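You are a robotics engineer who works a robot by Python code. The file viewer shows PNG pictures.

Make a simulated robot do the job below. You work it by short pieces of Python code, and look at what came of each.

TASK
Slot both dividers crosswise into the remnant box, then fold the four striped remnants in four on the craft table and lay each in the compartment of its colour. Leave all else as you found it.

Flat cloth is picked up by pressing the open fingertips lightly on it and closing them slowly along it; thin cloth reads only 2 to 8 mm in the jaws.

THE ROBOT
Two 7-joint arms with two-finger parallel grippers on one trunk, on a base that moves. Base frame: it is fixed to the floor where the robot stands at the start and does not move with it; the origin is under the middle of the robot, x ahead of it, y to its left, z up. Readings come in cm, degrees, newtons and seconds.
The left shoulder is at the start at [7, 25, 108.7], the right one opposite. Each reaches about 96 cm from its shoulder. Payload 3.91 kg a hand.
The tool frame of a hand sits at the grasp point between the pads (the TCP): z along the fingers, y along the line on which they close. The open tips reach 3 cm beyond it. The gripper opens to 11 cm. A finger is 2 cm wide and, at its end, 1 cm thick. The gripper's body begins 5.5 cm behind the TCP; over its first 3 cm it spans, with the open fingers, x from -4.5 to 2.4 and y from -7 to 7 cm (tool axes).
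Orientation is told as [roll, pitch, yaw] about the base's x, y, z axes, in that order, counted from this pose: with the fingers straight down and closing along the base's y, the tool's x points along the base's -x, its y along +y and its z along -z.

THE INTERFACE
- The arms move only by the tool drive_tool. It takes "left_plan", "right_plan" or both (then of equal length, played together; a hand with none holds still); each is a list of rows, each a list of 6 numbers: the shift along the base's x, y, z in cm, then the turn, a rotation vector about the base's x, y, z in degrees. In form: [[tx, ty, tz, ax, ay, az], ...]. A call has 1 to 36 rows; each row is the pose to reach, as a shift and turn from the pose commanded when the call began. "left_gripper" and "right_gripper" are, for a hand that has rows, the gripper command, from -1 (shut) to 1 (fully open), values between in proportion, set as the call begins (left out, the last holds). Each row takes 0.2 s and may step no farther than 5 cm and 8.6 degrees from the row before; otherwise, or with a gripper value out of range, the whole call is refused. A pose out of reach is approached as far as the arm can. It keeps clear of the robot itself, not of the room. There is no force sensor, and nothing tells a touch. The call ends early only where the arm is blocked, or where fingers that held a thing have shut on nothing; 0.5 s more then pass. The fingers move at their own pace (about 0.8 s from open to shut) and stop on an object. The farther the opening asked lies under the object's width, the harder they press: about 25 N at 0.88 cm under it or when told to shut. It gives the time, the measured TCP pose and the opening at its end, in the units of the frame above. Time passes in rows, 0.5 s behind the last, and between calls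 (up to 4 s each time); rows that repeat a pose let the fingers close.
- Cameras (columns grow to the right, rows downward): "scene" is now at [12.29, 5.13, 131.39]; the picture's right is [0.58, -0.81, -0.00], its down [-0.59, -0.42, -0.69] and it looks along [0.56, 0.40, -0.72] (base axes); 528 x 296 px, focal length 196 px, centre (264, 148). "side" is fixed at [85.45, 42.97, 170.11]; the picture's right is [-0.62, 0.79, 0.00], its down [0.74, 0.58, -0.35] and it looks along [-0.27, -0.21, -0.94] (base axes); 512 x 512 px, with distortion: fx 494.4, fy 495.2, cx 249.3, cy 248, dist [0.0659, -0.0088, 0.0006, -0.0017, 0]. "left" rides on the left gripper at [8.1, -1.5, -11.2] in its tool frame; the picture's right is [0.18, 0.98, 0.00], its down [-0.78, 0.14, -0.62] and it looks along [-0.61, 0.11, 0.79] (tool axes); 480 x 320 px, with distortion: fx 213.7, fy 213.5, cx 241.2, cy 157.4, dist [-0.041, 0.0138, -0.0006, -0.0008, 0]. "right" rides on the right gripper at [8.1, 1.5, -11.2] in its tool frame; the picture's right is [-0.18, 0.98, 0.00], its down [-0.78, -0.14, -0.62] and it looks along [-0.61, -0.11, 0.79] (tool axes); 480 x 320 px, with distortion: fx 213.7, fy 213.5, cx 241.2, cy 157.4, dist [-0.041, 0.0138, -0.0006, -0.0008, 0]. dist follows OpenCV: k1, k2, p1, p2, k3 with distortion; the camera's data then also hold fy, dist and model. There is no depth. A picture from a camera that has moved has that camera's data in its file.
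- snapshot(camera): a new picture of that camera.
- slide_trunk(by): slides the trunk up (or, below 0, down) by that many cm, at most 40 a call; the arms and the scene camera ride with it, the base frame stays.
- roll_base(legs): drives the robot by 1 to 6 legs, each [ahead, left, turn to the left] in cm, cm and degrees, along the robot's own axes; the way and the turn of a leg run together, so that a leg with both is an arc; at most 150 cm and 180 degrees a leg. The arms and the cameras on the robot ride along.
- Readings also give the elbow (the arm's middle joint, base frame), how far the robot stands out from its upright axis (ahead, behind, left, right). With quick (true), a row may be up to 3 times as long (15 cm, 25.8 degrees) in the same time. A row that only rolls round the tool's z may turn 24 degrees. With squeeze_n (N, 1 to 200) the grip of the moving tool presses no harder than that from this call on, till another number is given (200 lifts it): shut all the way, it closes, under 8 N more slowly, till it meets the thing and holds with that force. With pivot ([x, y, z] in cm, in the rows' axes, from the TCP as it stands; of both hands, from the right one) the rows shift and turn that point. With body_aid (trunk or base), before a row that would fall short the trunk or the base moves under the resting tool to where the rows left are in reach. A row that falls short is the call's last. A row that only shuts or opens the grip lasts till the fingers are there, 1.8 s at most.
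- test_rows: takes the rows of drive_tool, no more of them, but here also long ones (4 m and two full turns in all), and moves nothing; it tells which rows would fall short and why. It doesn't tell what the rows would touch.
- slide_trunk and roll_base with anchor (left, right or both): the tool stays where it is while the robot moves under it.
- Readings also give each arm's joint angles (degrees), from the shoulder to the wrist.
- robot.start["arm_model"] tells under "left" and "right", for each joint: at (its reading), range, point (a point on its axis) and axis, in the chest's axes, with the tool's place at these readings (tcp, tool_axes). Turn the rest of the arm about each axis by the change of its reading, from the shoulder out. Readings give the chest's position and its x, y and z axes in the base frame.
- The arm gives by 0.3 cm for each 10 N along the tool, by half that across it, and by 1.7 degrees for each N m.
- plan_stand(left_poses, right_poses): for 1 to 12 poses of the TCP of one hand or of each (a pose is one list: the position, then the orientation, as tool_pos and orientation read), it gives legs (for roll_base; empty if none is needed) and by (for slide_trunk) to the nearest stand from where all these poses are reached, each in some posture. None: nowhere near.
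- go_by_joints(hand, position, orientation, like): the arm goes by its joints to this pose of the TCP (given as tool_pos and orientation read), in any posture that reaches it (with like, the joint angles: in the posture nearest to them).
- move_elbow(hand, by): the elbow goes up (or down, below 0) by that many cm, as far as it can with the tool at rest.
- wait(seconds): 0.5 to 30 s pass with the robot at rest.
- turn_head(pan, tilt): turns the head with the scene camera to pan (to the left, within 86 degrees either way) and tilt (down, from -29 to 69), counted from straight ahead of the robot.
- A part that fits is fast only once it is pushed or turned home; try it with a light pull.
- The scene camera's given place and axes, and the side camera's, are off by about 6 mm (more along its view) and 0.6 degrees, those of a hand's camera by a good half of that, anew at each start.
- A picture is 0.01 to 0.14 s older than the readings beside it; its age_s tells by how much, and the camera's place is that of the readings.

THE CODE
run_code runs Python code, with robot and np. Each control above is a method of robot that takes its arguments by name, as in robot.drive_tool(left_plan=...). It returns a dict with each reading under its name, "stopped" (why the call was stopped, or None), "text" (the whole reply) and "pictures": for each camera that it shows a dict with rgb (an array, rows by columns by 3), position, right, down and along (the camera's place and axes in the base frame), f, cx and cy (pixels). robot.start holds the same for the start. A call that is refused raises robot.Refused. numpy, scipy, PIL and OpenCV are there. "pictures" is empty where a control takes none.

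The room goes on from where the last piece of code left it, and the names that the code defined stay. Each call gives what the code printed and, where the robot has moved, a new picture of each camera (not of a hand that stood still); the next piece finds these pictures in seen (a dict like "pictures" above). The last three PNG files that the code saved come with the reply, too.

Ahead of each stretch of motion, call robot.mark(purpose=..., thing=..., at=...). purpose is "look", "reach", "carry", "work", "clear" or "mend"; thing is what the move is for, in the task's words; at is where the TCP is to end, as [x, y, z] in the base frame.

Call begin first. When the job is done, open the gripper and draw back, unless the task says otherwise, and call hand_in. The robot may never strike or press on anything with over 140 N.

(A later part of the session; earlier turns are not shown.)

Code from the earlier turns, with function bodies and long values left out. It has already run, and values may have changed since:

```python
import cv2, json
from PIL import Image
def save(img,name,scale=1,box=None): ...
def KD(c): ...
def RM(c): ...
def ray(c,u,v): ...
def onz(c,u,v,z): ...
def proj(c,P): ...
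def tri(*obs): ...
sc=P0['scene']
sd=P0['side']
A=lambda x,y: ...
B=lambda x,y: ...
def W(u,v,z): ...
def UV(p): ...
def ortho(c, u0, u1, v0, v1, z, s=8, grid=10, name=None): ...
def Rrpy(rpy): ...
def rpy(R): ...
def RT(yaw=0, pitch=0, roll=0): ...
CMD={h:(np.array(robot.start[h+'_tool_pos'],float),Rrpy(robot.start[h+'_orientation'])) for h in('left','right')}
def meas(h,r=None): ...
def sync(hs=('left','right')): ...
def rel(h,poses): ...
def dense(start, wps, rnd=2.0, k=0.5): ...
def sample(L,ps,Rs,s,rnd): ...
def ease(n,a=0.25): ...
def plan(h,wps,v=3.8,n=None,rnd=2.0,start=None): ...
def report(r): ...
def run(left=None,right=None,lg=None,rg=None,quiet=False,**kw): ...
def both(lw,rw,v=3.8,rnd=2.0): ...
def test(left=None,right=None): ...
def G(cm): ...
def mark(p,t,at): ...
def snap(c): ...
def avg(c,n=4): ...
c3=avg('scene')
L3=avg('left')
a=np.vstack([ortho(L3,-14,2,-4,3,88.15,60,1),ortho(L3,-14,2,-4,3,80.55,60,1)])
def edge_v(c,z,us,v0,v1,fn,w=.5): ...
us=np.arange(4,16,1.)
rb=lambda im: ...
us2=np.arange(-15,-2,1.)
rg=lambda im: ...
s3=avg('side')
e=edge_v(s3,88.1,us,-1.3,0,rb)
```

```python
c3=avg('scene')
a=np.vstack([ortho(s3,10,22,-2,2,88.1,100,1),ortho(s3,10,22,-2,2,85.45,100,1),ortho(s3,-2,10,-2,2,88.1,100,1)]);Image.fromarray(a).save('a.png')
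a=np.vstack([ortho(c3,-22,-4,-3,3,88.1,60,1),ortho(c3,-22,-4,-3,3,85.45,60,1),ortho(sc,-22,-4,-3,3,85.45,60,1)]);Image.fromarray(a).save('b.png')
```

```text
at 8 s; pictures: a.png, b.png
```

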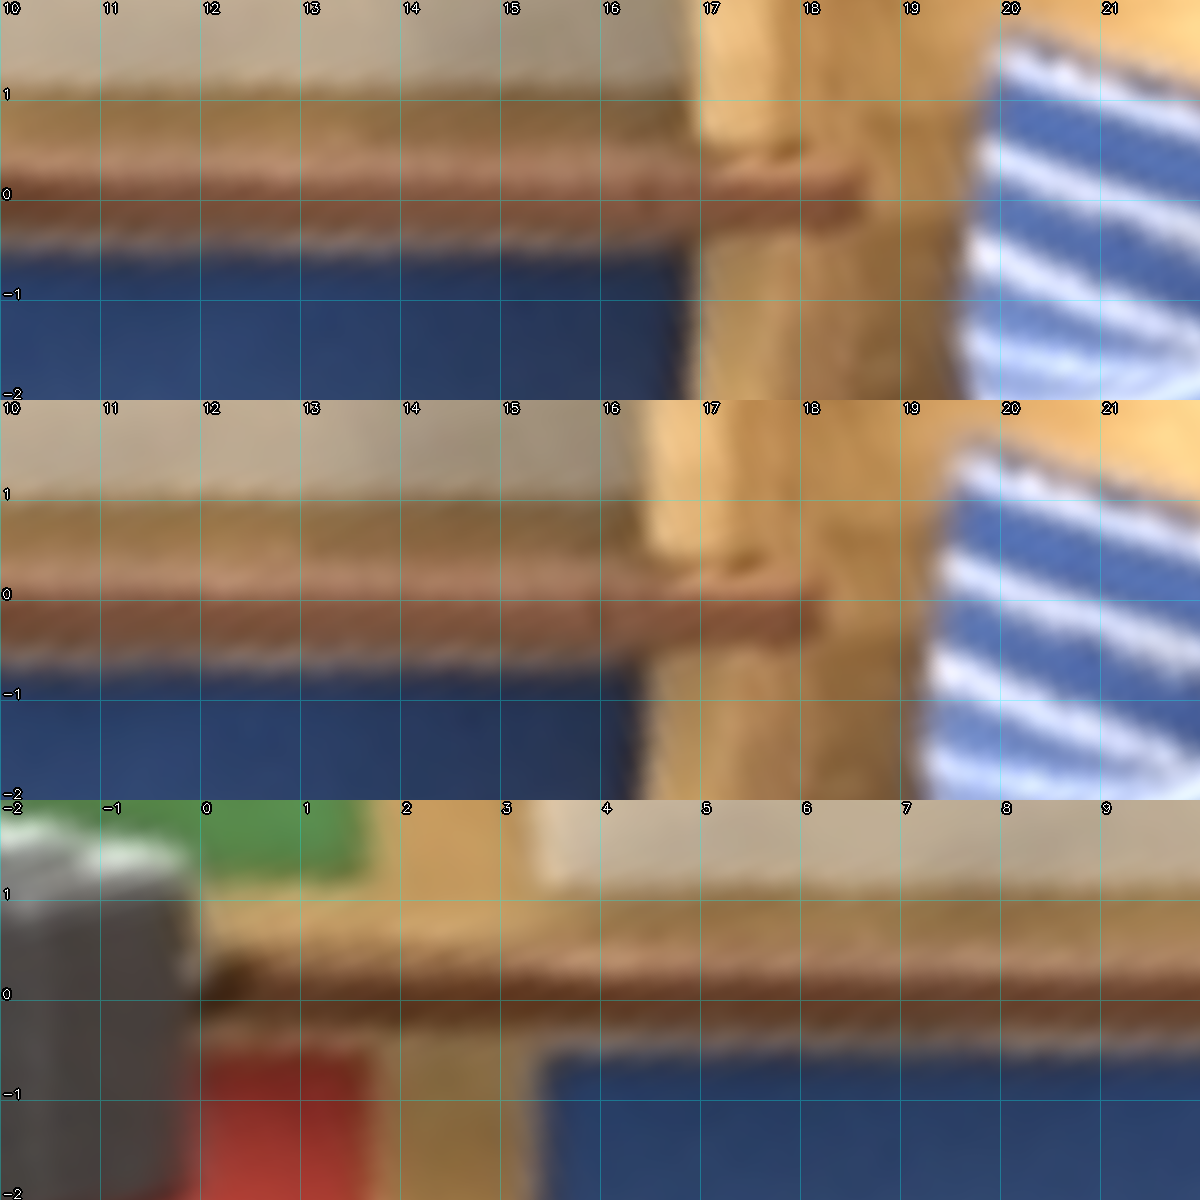

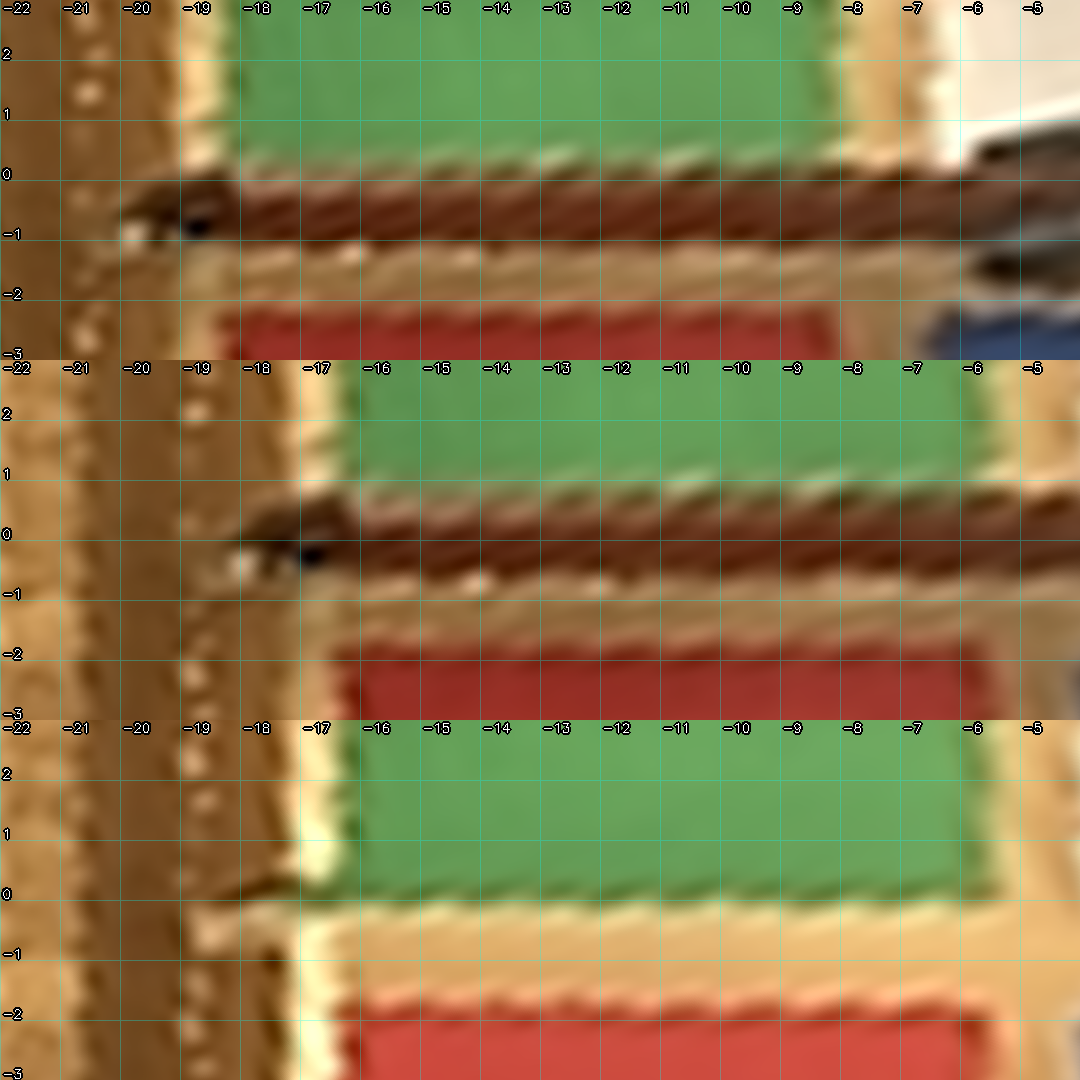

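```python
mark('work','dark divider',W(-2,-0.28,85.3))
r=run(left=plan('left',[(W(-2,-0.28,86.9),RT(0.7))],n=3))
p,R=meas('left')
if p[2]-CMD['left'][0][2]<0.25 and abs(rpy(R)[1])<0.6:
    r=run(left=plan('left',[(W(-2,-0.28,85.25),RT(0.7))],n=4))
s3=avg('side');c3=avg('scene')
ortho(s3,-22,22,-10,10,85.45,30,2,'a.png')
save(c3['rgb'],'b.png',10,(208,88,348,203))
```

```text
left UV [-2.22 -0.34 87.14] rpy [ 0.2 -0.5 18.7] open 0.55 err [-0.19 -0.12  0.24] J [-56.5, 135.3, 41.6, 110.0, 105.3, -61.4, 70.3]
right UV [ -7.64 -26.36 107.71] rpy [ 0.  -0.2  0.3] open 11.0 err [-0.02 -0.02  0.01] J [109.1, 13.9, -88.7, 84.7, -72.3, 97.3, -108.2]
stopped: None t 8.8 base [-0.4, -0.17, 0.0] chest [0.38, 0.09, 108.59]
left UV [-2.25 -0.34 86.36] rpy [ 0.3 -0.2 18.7] open 0.59 err [-0.22 -0.13  1.11] J [-57.6, 135.6, 41.4, 109.4, 105.1, -60.7, 70.1]
right UV [ -7.75 -26.34 107.72] rpy [ 0.  -0.2  0.3] open 11.0 err [-0.13 -0.04  0.02] J [109.0, 13.9, -88.7, 84.6, -72.4, 97.3, -108.3]
stopped: None t 10.0 base [-0.39, -0.17, 0.0] chest [0.21, 0.06, 108.63]
at 10 s; pictures: scene, left, side, a.png, b.png
```

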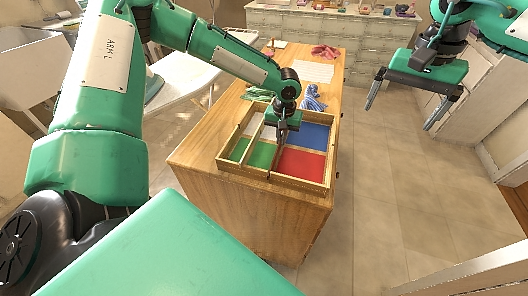

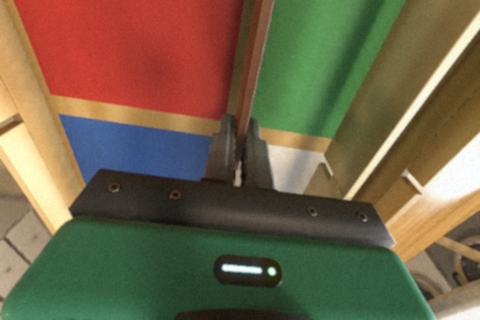

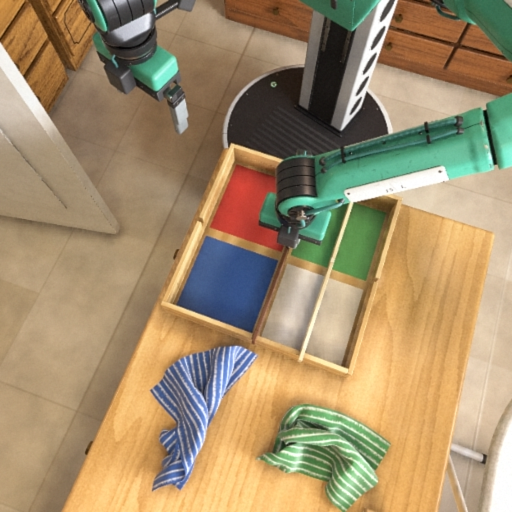

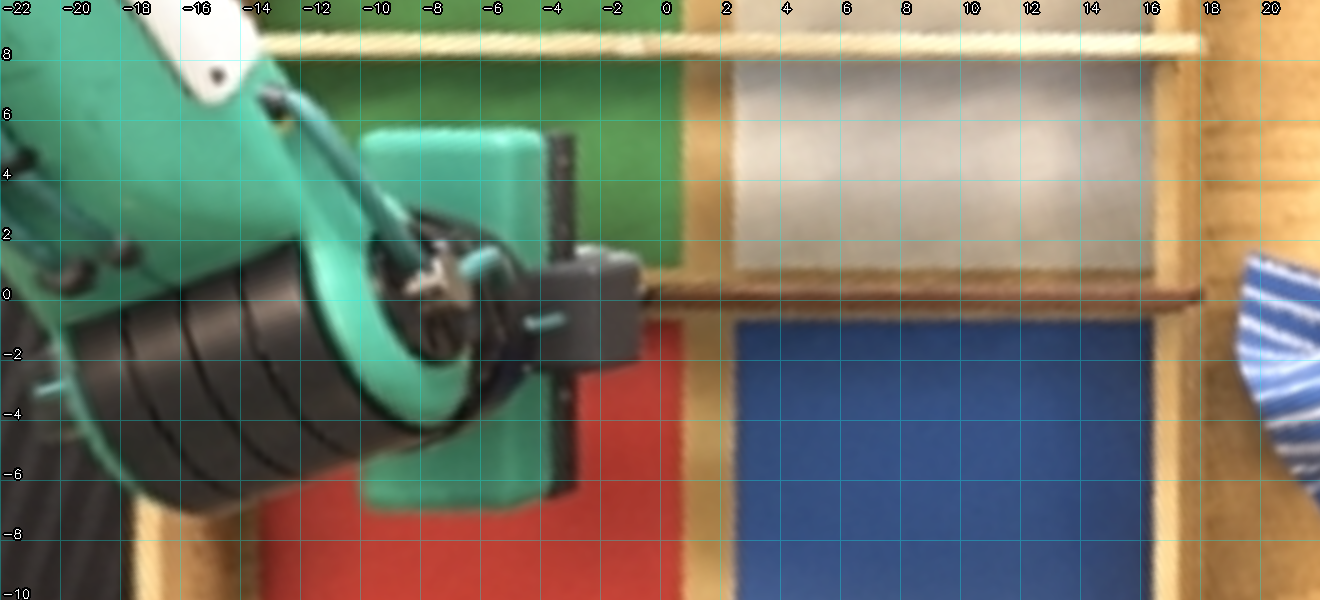

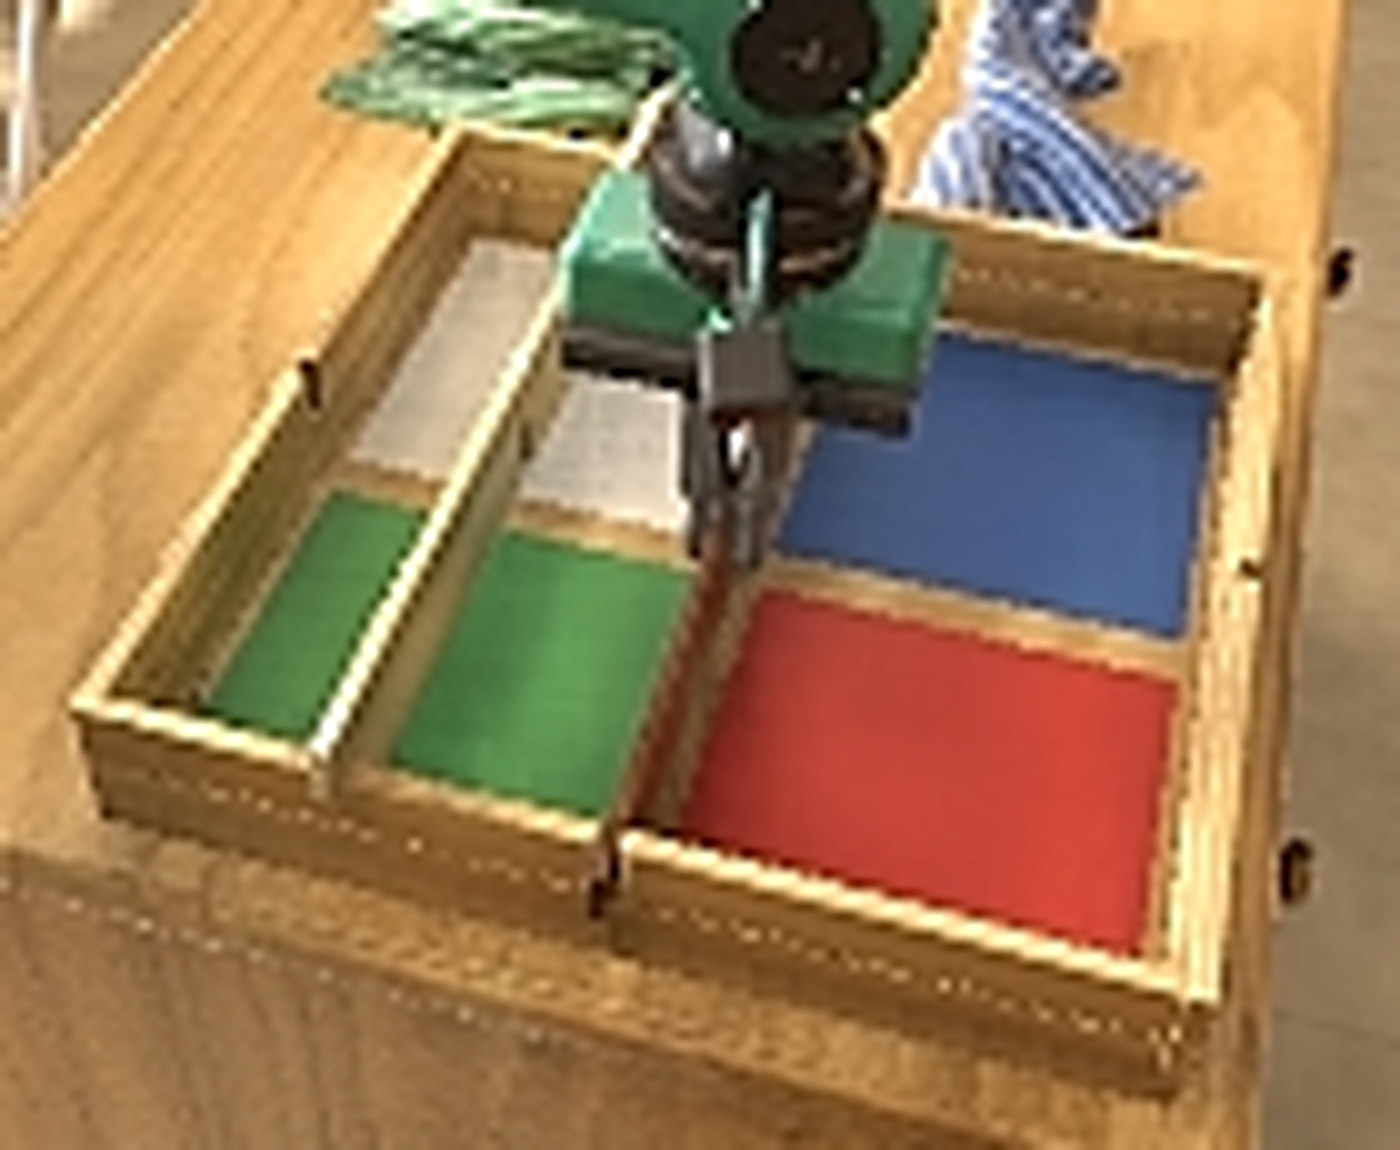

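```python
L4=avg('left')
a=np.hstack([cv2.resize(x['rgb'][0:200,190:310],None,fx=5,fy=5,interpolation=cv2.INTER_CUBIC) for x in (L3,L4)]);Image.fromarray(a).save('a.png')
a=np.vstack([ortho(c3,-22,-4,-3,3,85.45,60,1),ortho(sc,-22,-4,-3,3,85.45,60,1),ortho(s3,4,22,-3,3,85.45,60,1)]);Image.fromarray(a).save('b.png')
R4=avg('right'); save(R4['rgb'],'c.png',5,(260,0,480,200))
```

```text
at 10 s; pictures: a.png, b.png, c.png
```

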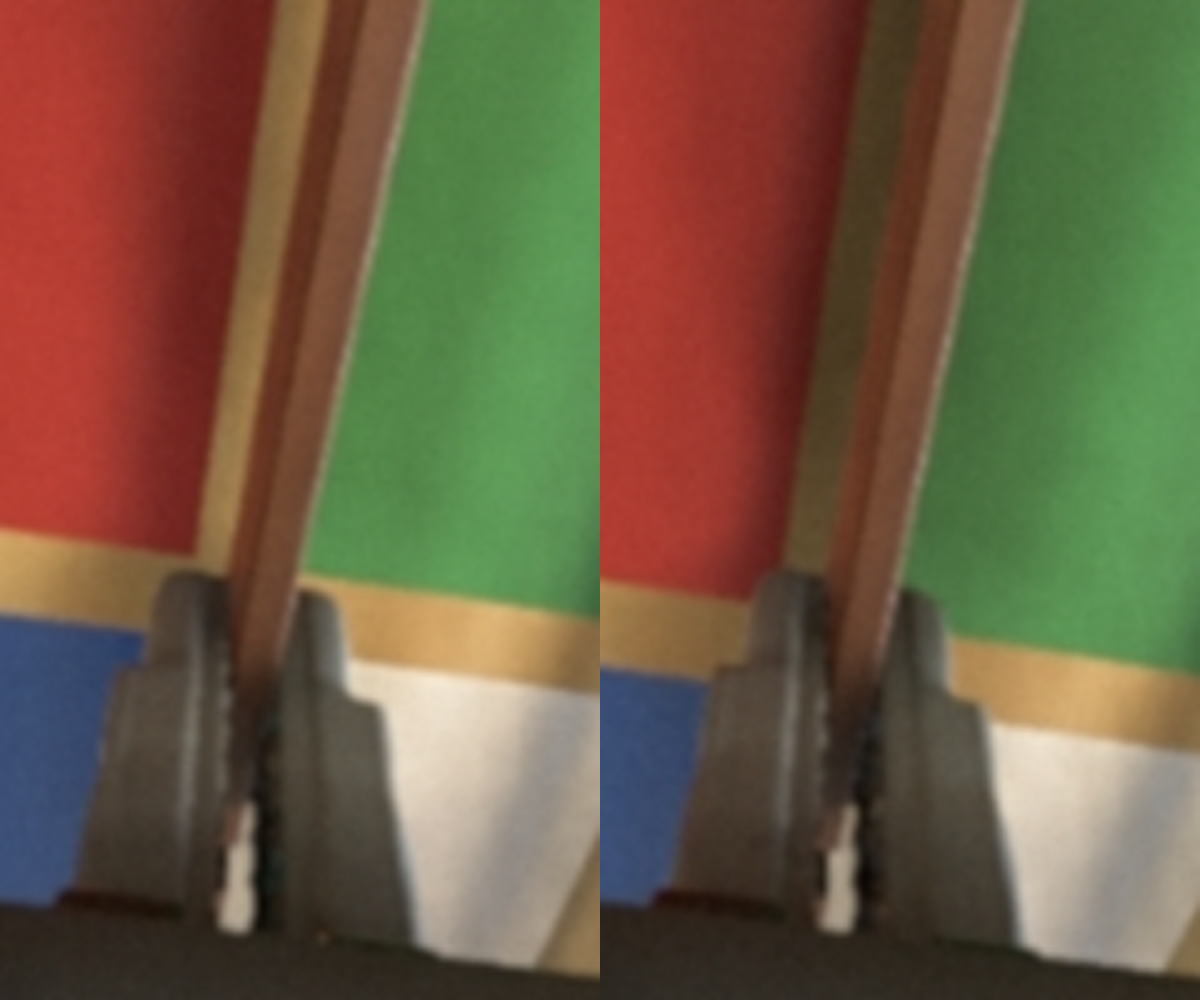

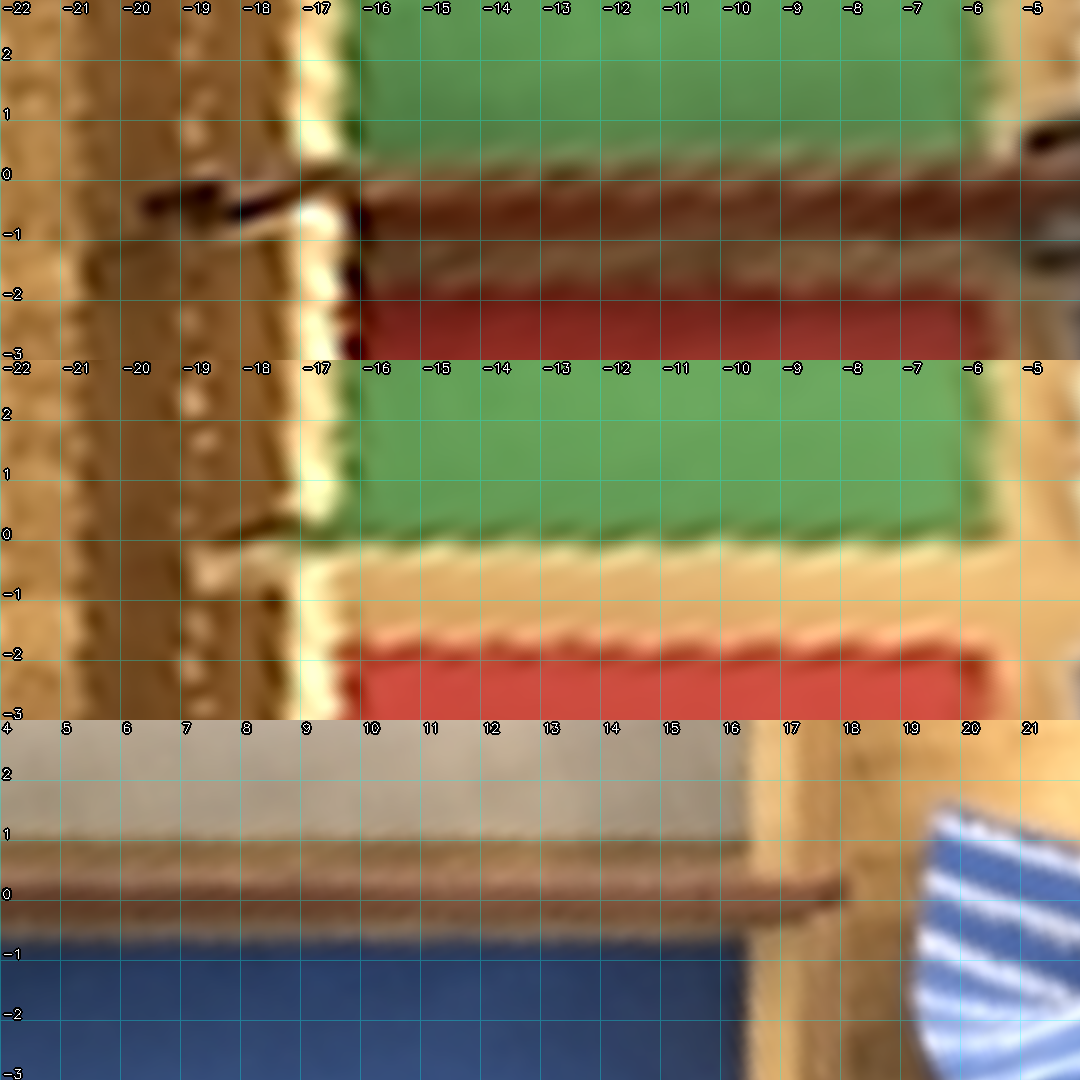

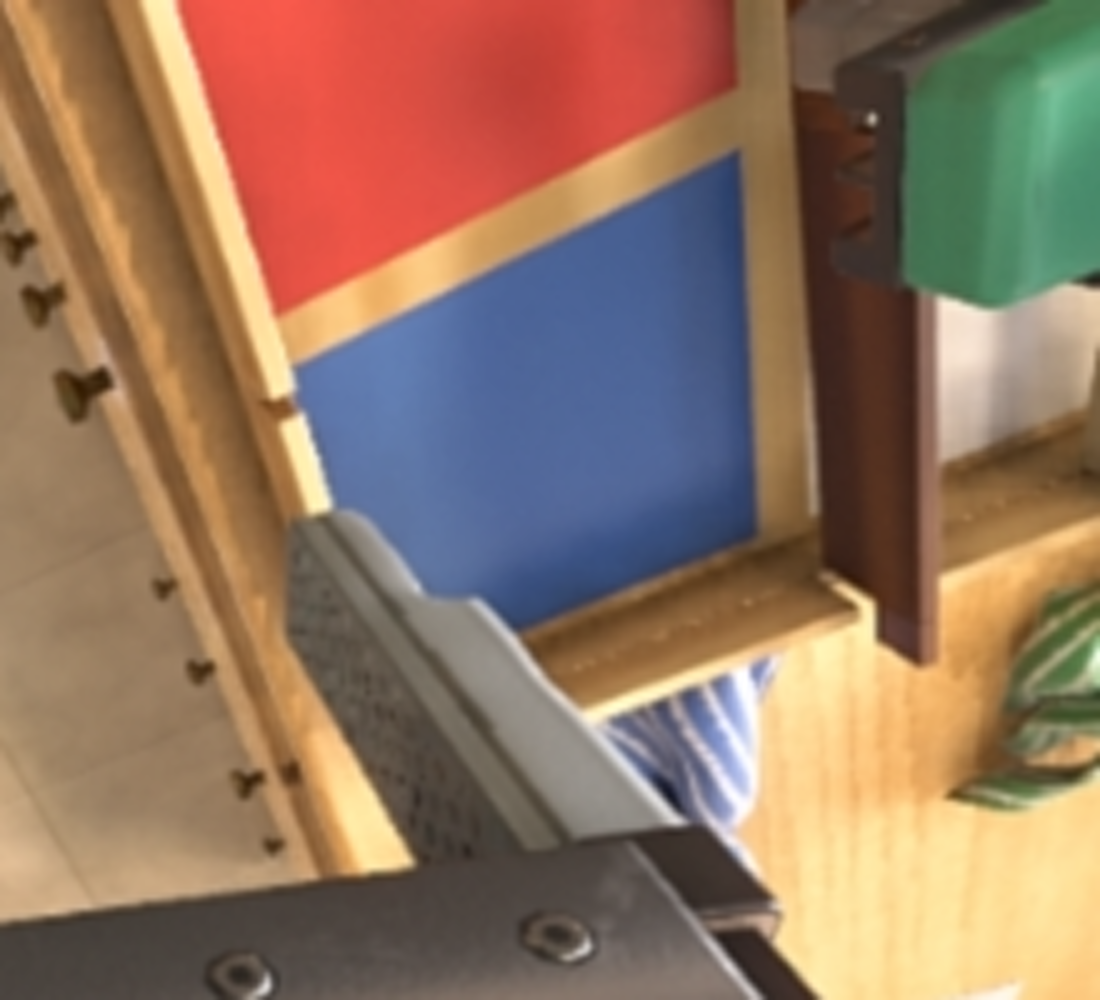

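```python
mark('mend','dark divider',W(-2,-0.38,85.4))
r=run(left=[(W(-2,-0.28,86.2),RT(0.6)),(W(-2,-0.34,86.25),RT(0.3)),(W(-2,-0.38,86.2),RT(0.0)),(W(-2,-0.38,85.9),RT(0.0))])
R4=avg('right'); save(R4['rgb'],'c.png',5,(260,0,480,200))
s3=avg('side')
a=np.vstack([ortho(s3,10,22,-2,2,87.85,100,1),ortho(s3,10,22,-2,2,85.45,100,1)]);Image.fromarray(a).save('a.png')
```

```text
left UV [-2.23 -0.37 86.35] rpy [ 0.4 -0.2 18.4] open 0.55 err [-0.22 -0.06  0.45] J [-57.3, 135.7, 41.3, 109.7, 105.1, -60.8, 70.0]
right UV [ -7.64 -26.31 107.75] rpy [ 0.  -0.2  0.3] open 11.0 err [-0.03  0.02  0.05] J [109.1, 13.9, -88.7, 84.7, -72.3, 97.3, -108.2]
stopped: None t 10.9 base [-0.38, -0.17, 0.0] chest [0.35, 0.11, 108.59]
at 11 s; pictures: scene, side, c.png, a.png
```

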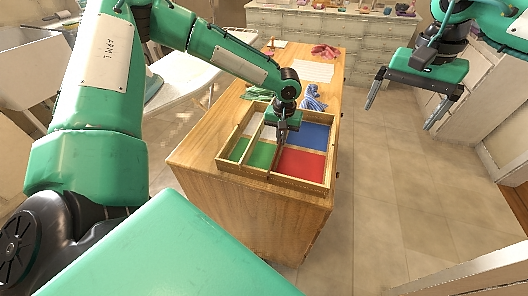

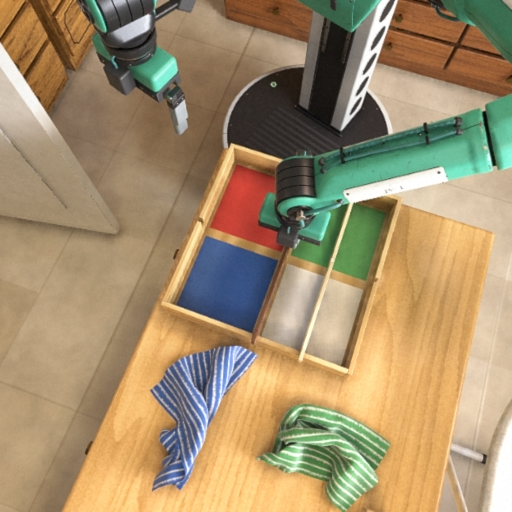

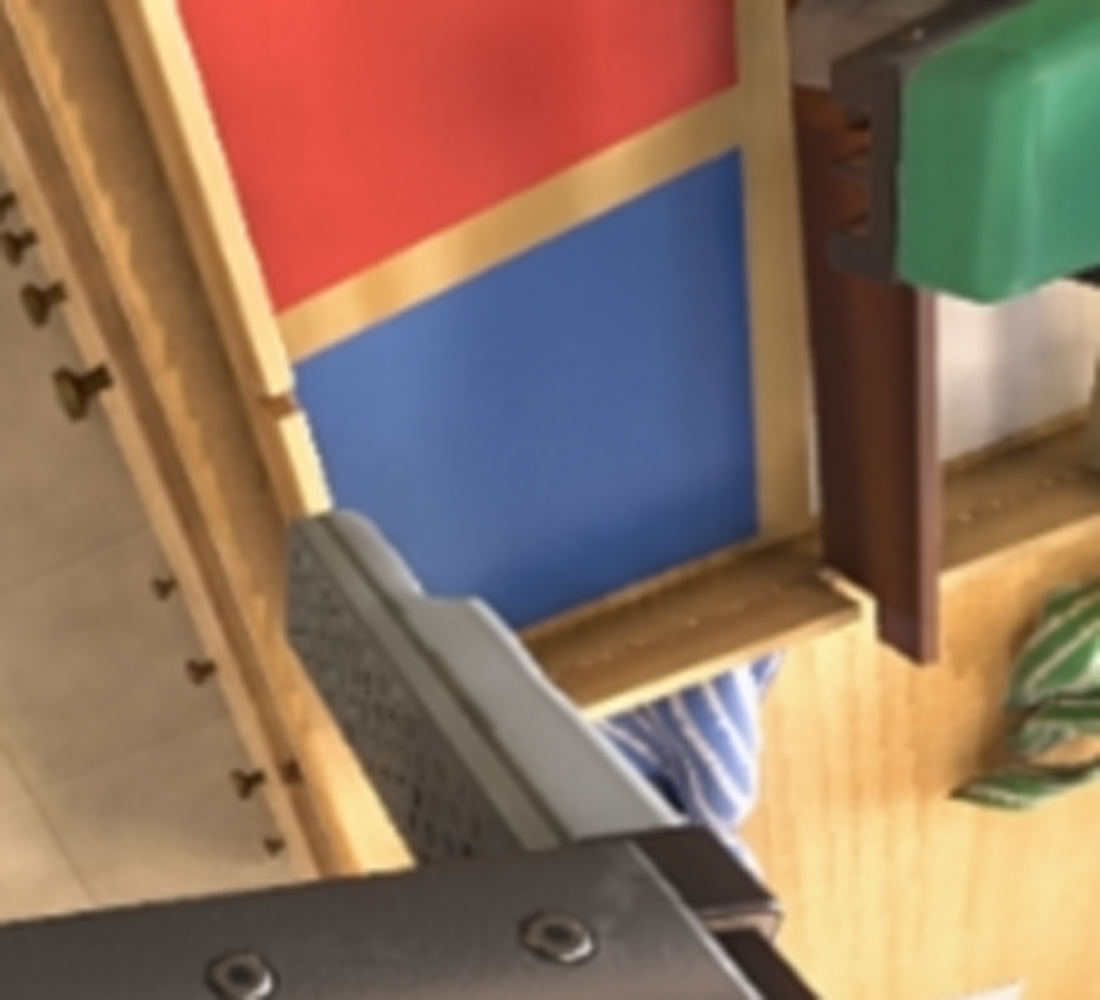

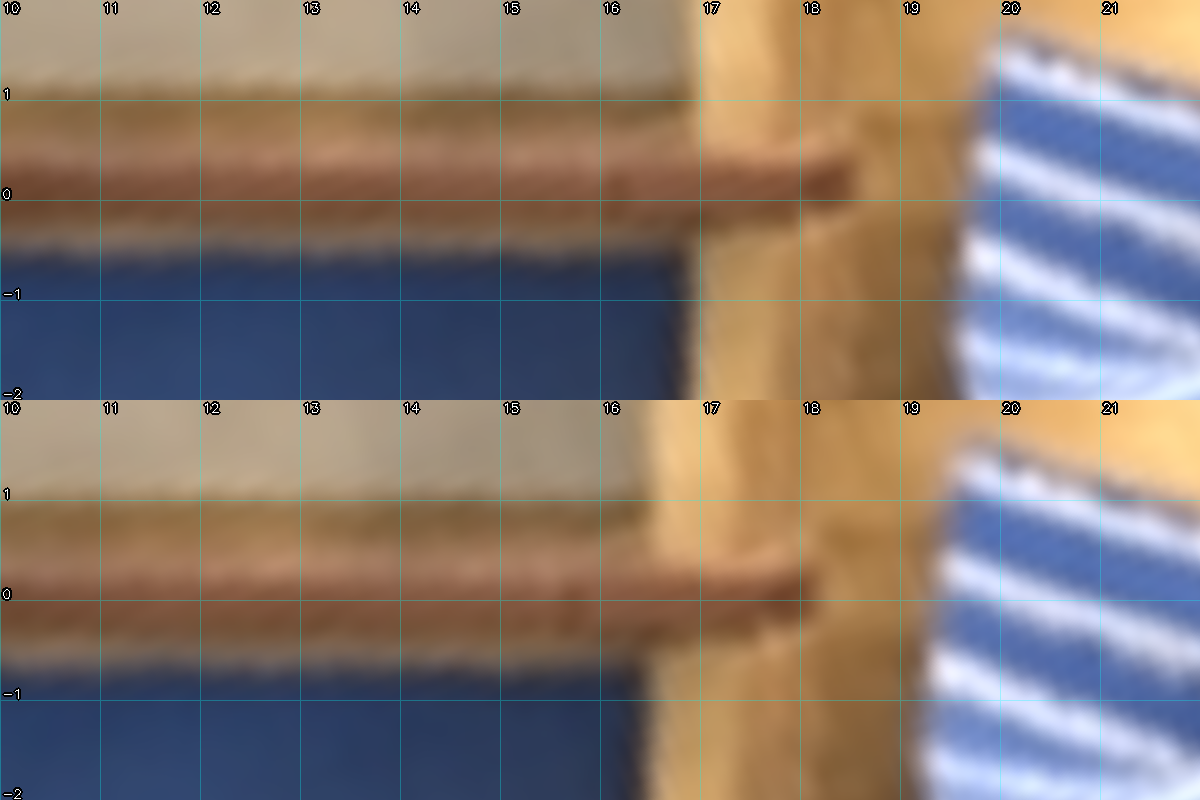

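```python
r=run(left=[(W(-1.9,-0.34,86.55),RT(0.1))]*2)
s3=avg('side')
a=np.vstack([ortho(s3,10,22,-2,2,88.2,100,1),ortho(s3,10,22,-2,2,85.45,100,1)]);Image.fromarray(a).save('a.png')
R4=avg('right'); save(R4['rgb'],'c.png',12,(400,90,470,150))
```

```text
left UV [-2.18 -0.33 86.58] rpy [-0.   0.5 18.2] open 0.55 err [-0.26 -0.08  0.03] J [-57.2, 135.4, 41.5, 109.5, 106.1, -61.1, 69.0]
right UV [ -7.61 -26.3  107.72] rpy [-0.1 -0.2  0.3] open 11.0 err [0.   0.04 0.02] J [109.1, 13.9, -88.6, 84.7, -72.3, 97.3, -108.1]
stopped: None t 11.7 base [-0.39, -0.17, 0.0] chest [0.41, 0.14, 108.62]
at 12 s; pictures: scene, side, a.png, c.png
```

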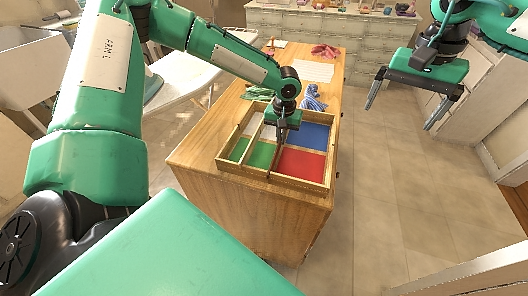

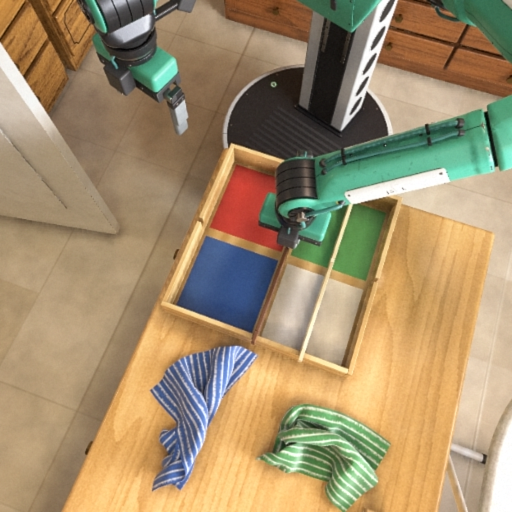

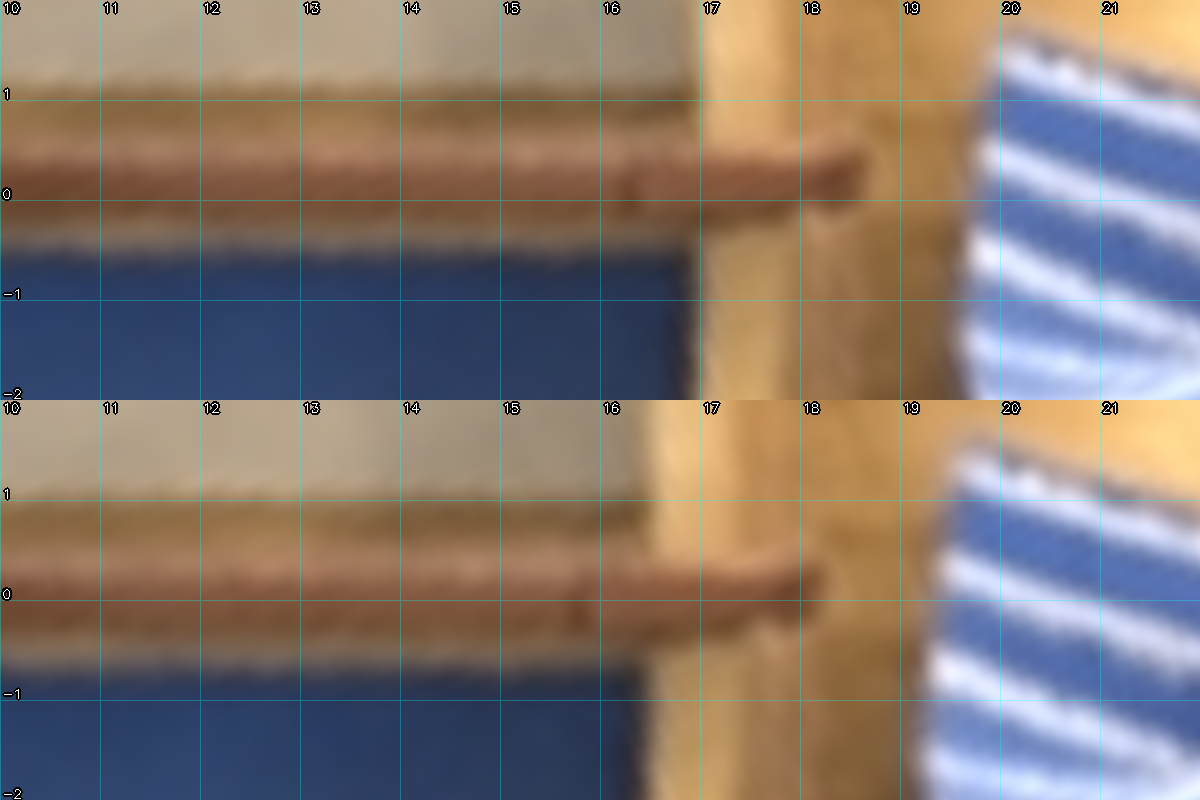

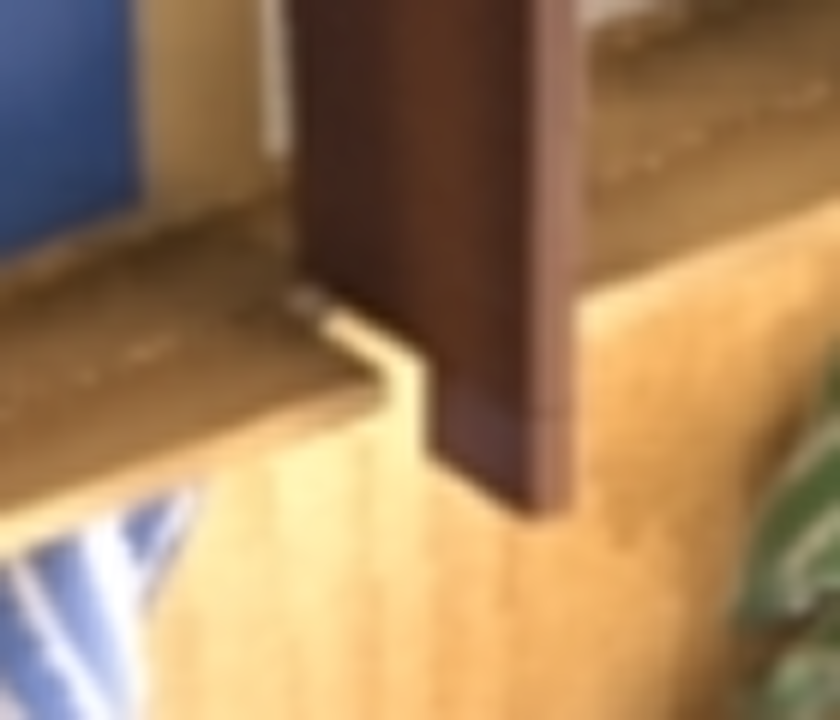

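```python
r=run(left=[(W(-1.9,-0.36,86.7),RT(-0.45))]*2)
s3=avg('side')
a=np.vstack([ortho(s3,10,22,-2,2,88.2,100,1),ortho(s3,10,22,-2,2,85.45,100,1)]);Image.fromarray(a).save('a.png')
R4=avg('right'); save(R4['rgb'],'c.png',12,(400,90,470,150))
```

```text
left UV [-2.16 -0.32 86.7 ] rpy [ 0.2  0.7 17.9] open 0.55 err [-0.26 -0.05  0.  ] J [-57.1, 135.5, 41.6, 109.3, 106.3, -61.5, 68.5]
right UV [ -7.6  -26.33 107.71] rpy [-0.1 -0.2  0.3] open 11.0 err [0.01 0.02 0.01] J [109.1, 13.9, -88.7, 84.8, -72.3, 97.3, -108.1]
stopped: None t 12.2 base [-0.39, -0.17, 0.0] chest [0.42, 0.13, 108.62]
at 12 s; pictures: scene, side, a.png, c.png
```

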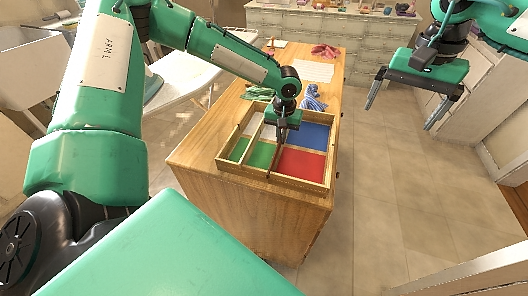

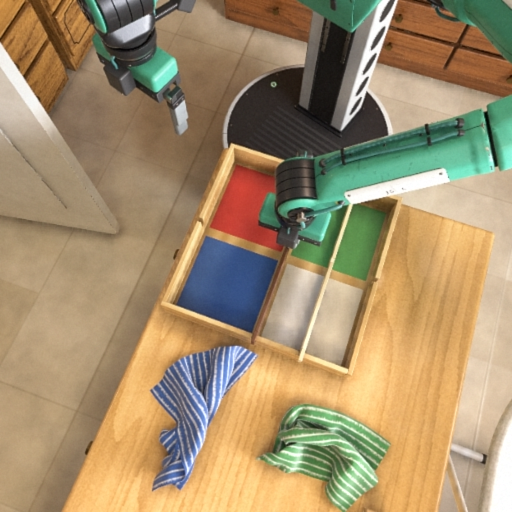

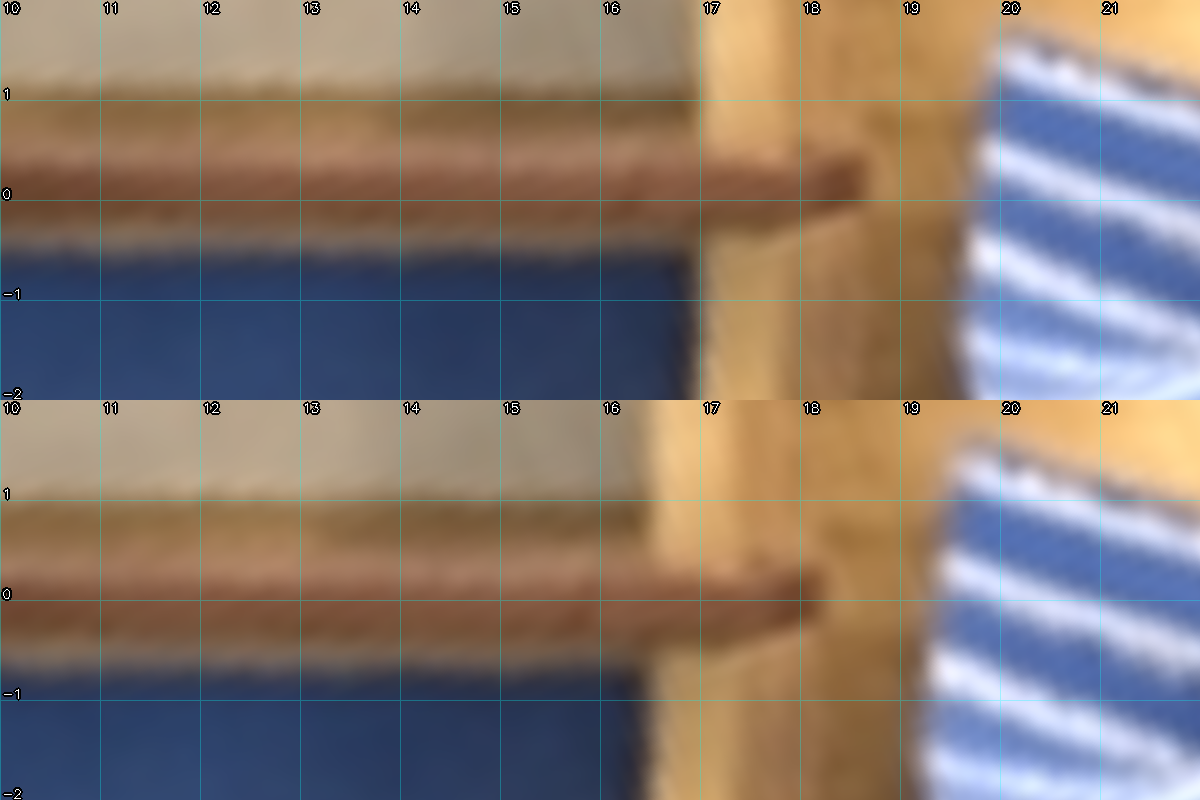

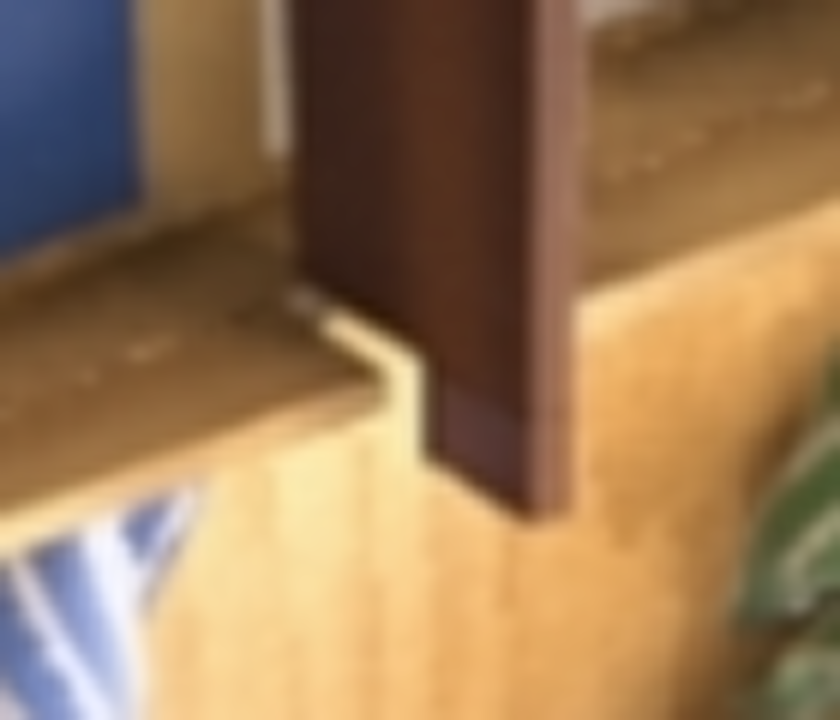

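```python
r=run(left=[(W(-2.3,-0.36,86.7),RT(-0.3))]*2)
s3=avg('side')
a=np.vstack([ortho(s3,10,22,-2,2,88.2,100,1),ortho(s3,10,22,-2,2,85.45,100,1)]);Image.fromarray(a).save('a.png')
R4=avg('right'); save(R4['rgb'],'c.png',12,(400,90,470,150))
```

```text
left UV [-2.33 -0.41 86.83] rpy [ 0.   0.  17.7] open 0.55 err [-0.01 -0.05  0.13] J [-56.7, 135.3, 41.4, 110.1, 105.5, -61.0, 69.1]
right UV [ -7.57 -26.36 107.69] rpy [ 0.  -0.1  0.3] open 11.0 err [ 0.05  0.   -0.01] J [109.1, 13.9, -88.7, 84.8, -72.3, 97.3, -108.1]
stopped: None t 12.8 base [-0.38, -0.17, 0.0] chest [0.47, 0.09, 108.57]
at 13 s; pictures: scene, side, a.png, c.png
```

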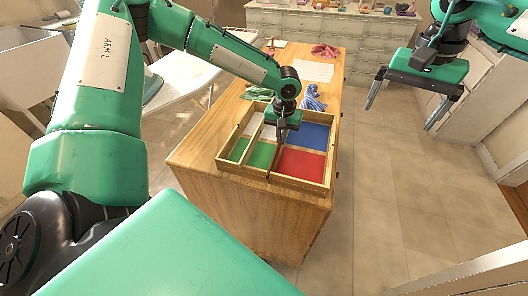

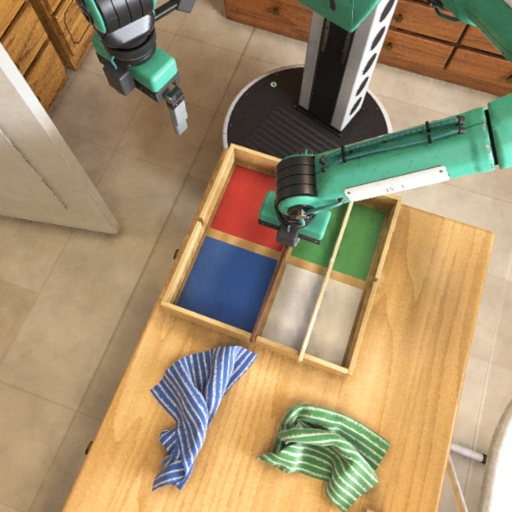

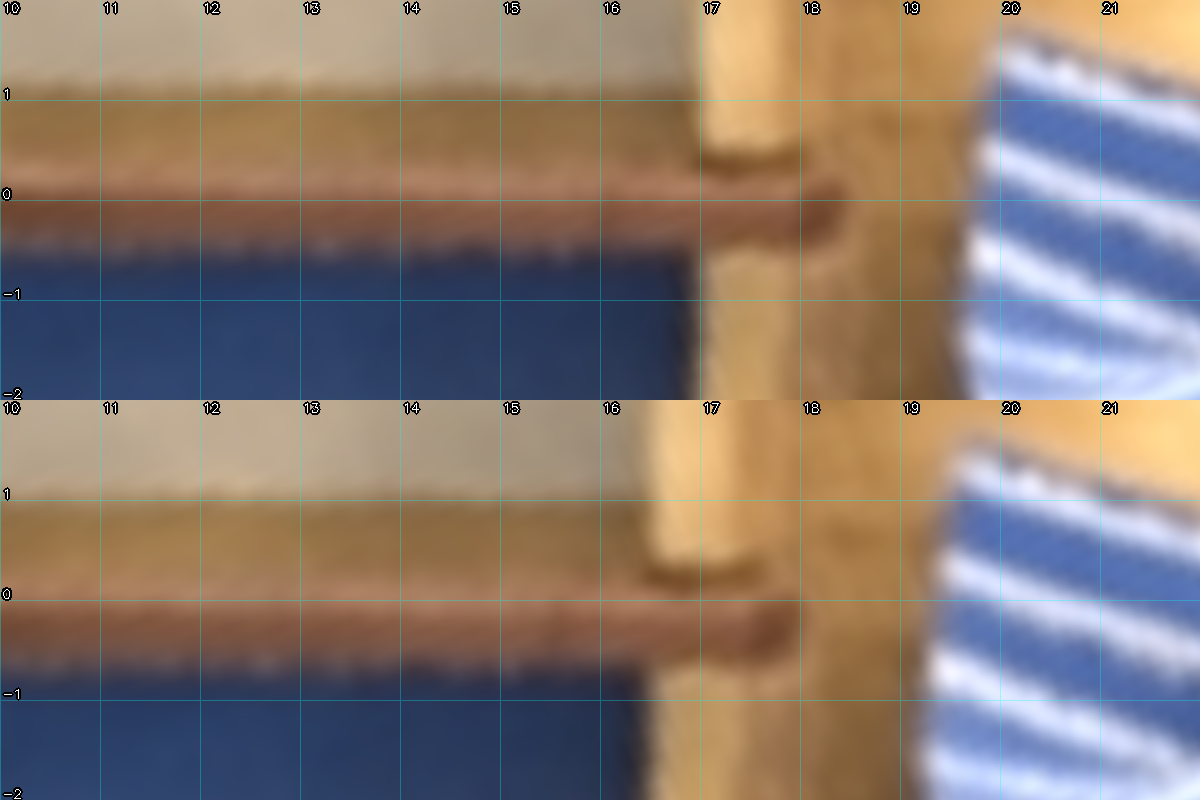

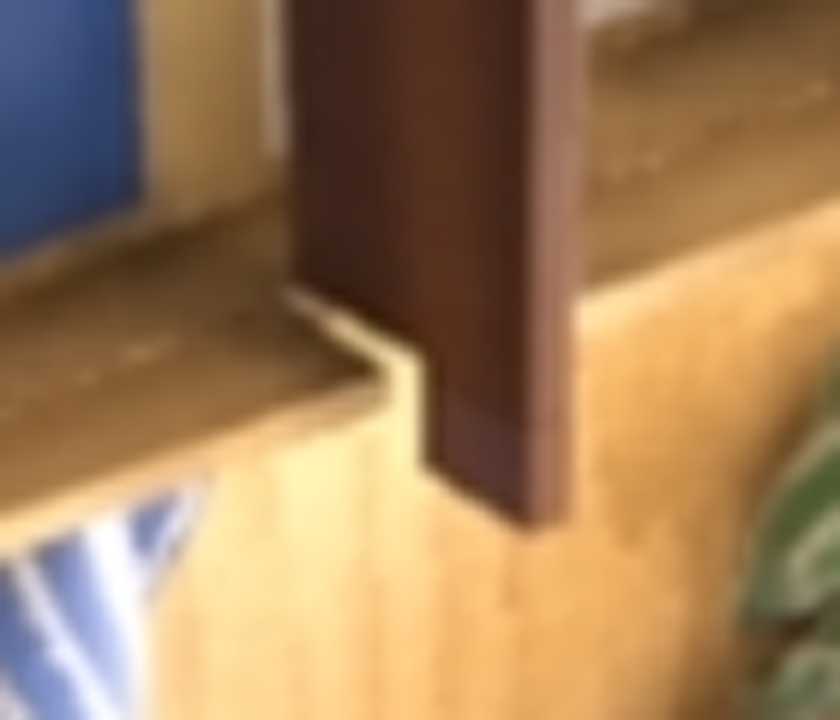

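```python
r=run(left=[(W(-2.25,-0.31,86.6),RT(-0.1,0.5)),(W(-2.25,-0.28,86.5),RT(0.1,1.2)),(W(-2.2,-0.26,86.4),RT(0.25,1.8)),(W(-2.2,-0.26,86.3),RT(0.35,2.3))])
s3=avg('side')
a=np.vstack([ortho(s3,10,22,-2,2,87.5,100,1),ortho(s3,10,22,-2,2,85.45,100,1)]);Image.fromarray(a).save('a.png')
R4=avg('right'); save(R4['rgb'],'c.png',12,(400,90,470,150))
```

```text
left UV [-2.29 -0.34 86.39] rpy [ 0.   2.1 18.2] open 0.55 err [-0.06 -0.1   0.09] J [-57.7, 135.5, 41.7, 108.7, 107.7, -61.8, 67.7]
right UV [ -7.58 -26.32 107.7 ] rpy [ 0.  -0.2  0.3] open 11.0 err [0.03 0.03 0.  ] J [109.2, 13.9, -88.7, 84.8, -72.3, 97.3, -108.1]
stopped: None t 14.0 base [-0.39, -0.17, 0.0] chest [0.45, 0.1, 108.57]
at 14 s; pictures: scene, left, side, a.png, c.png
```

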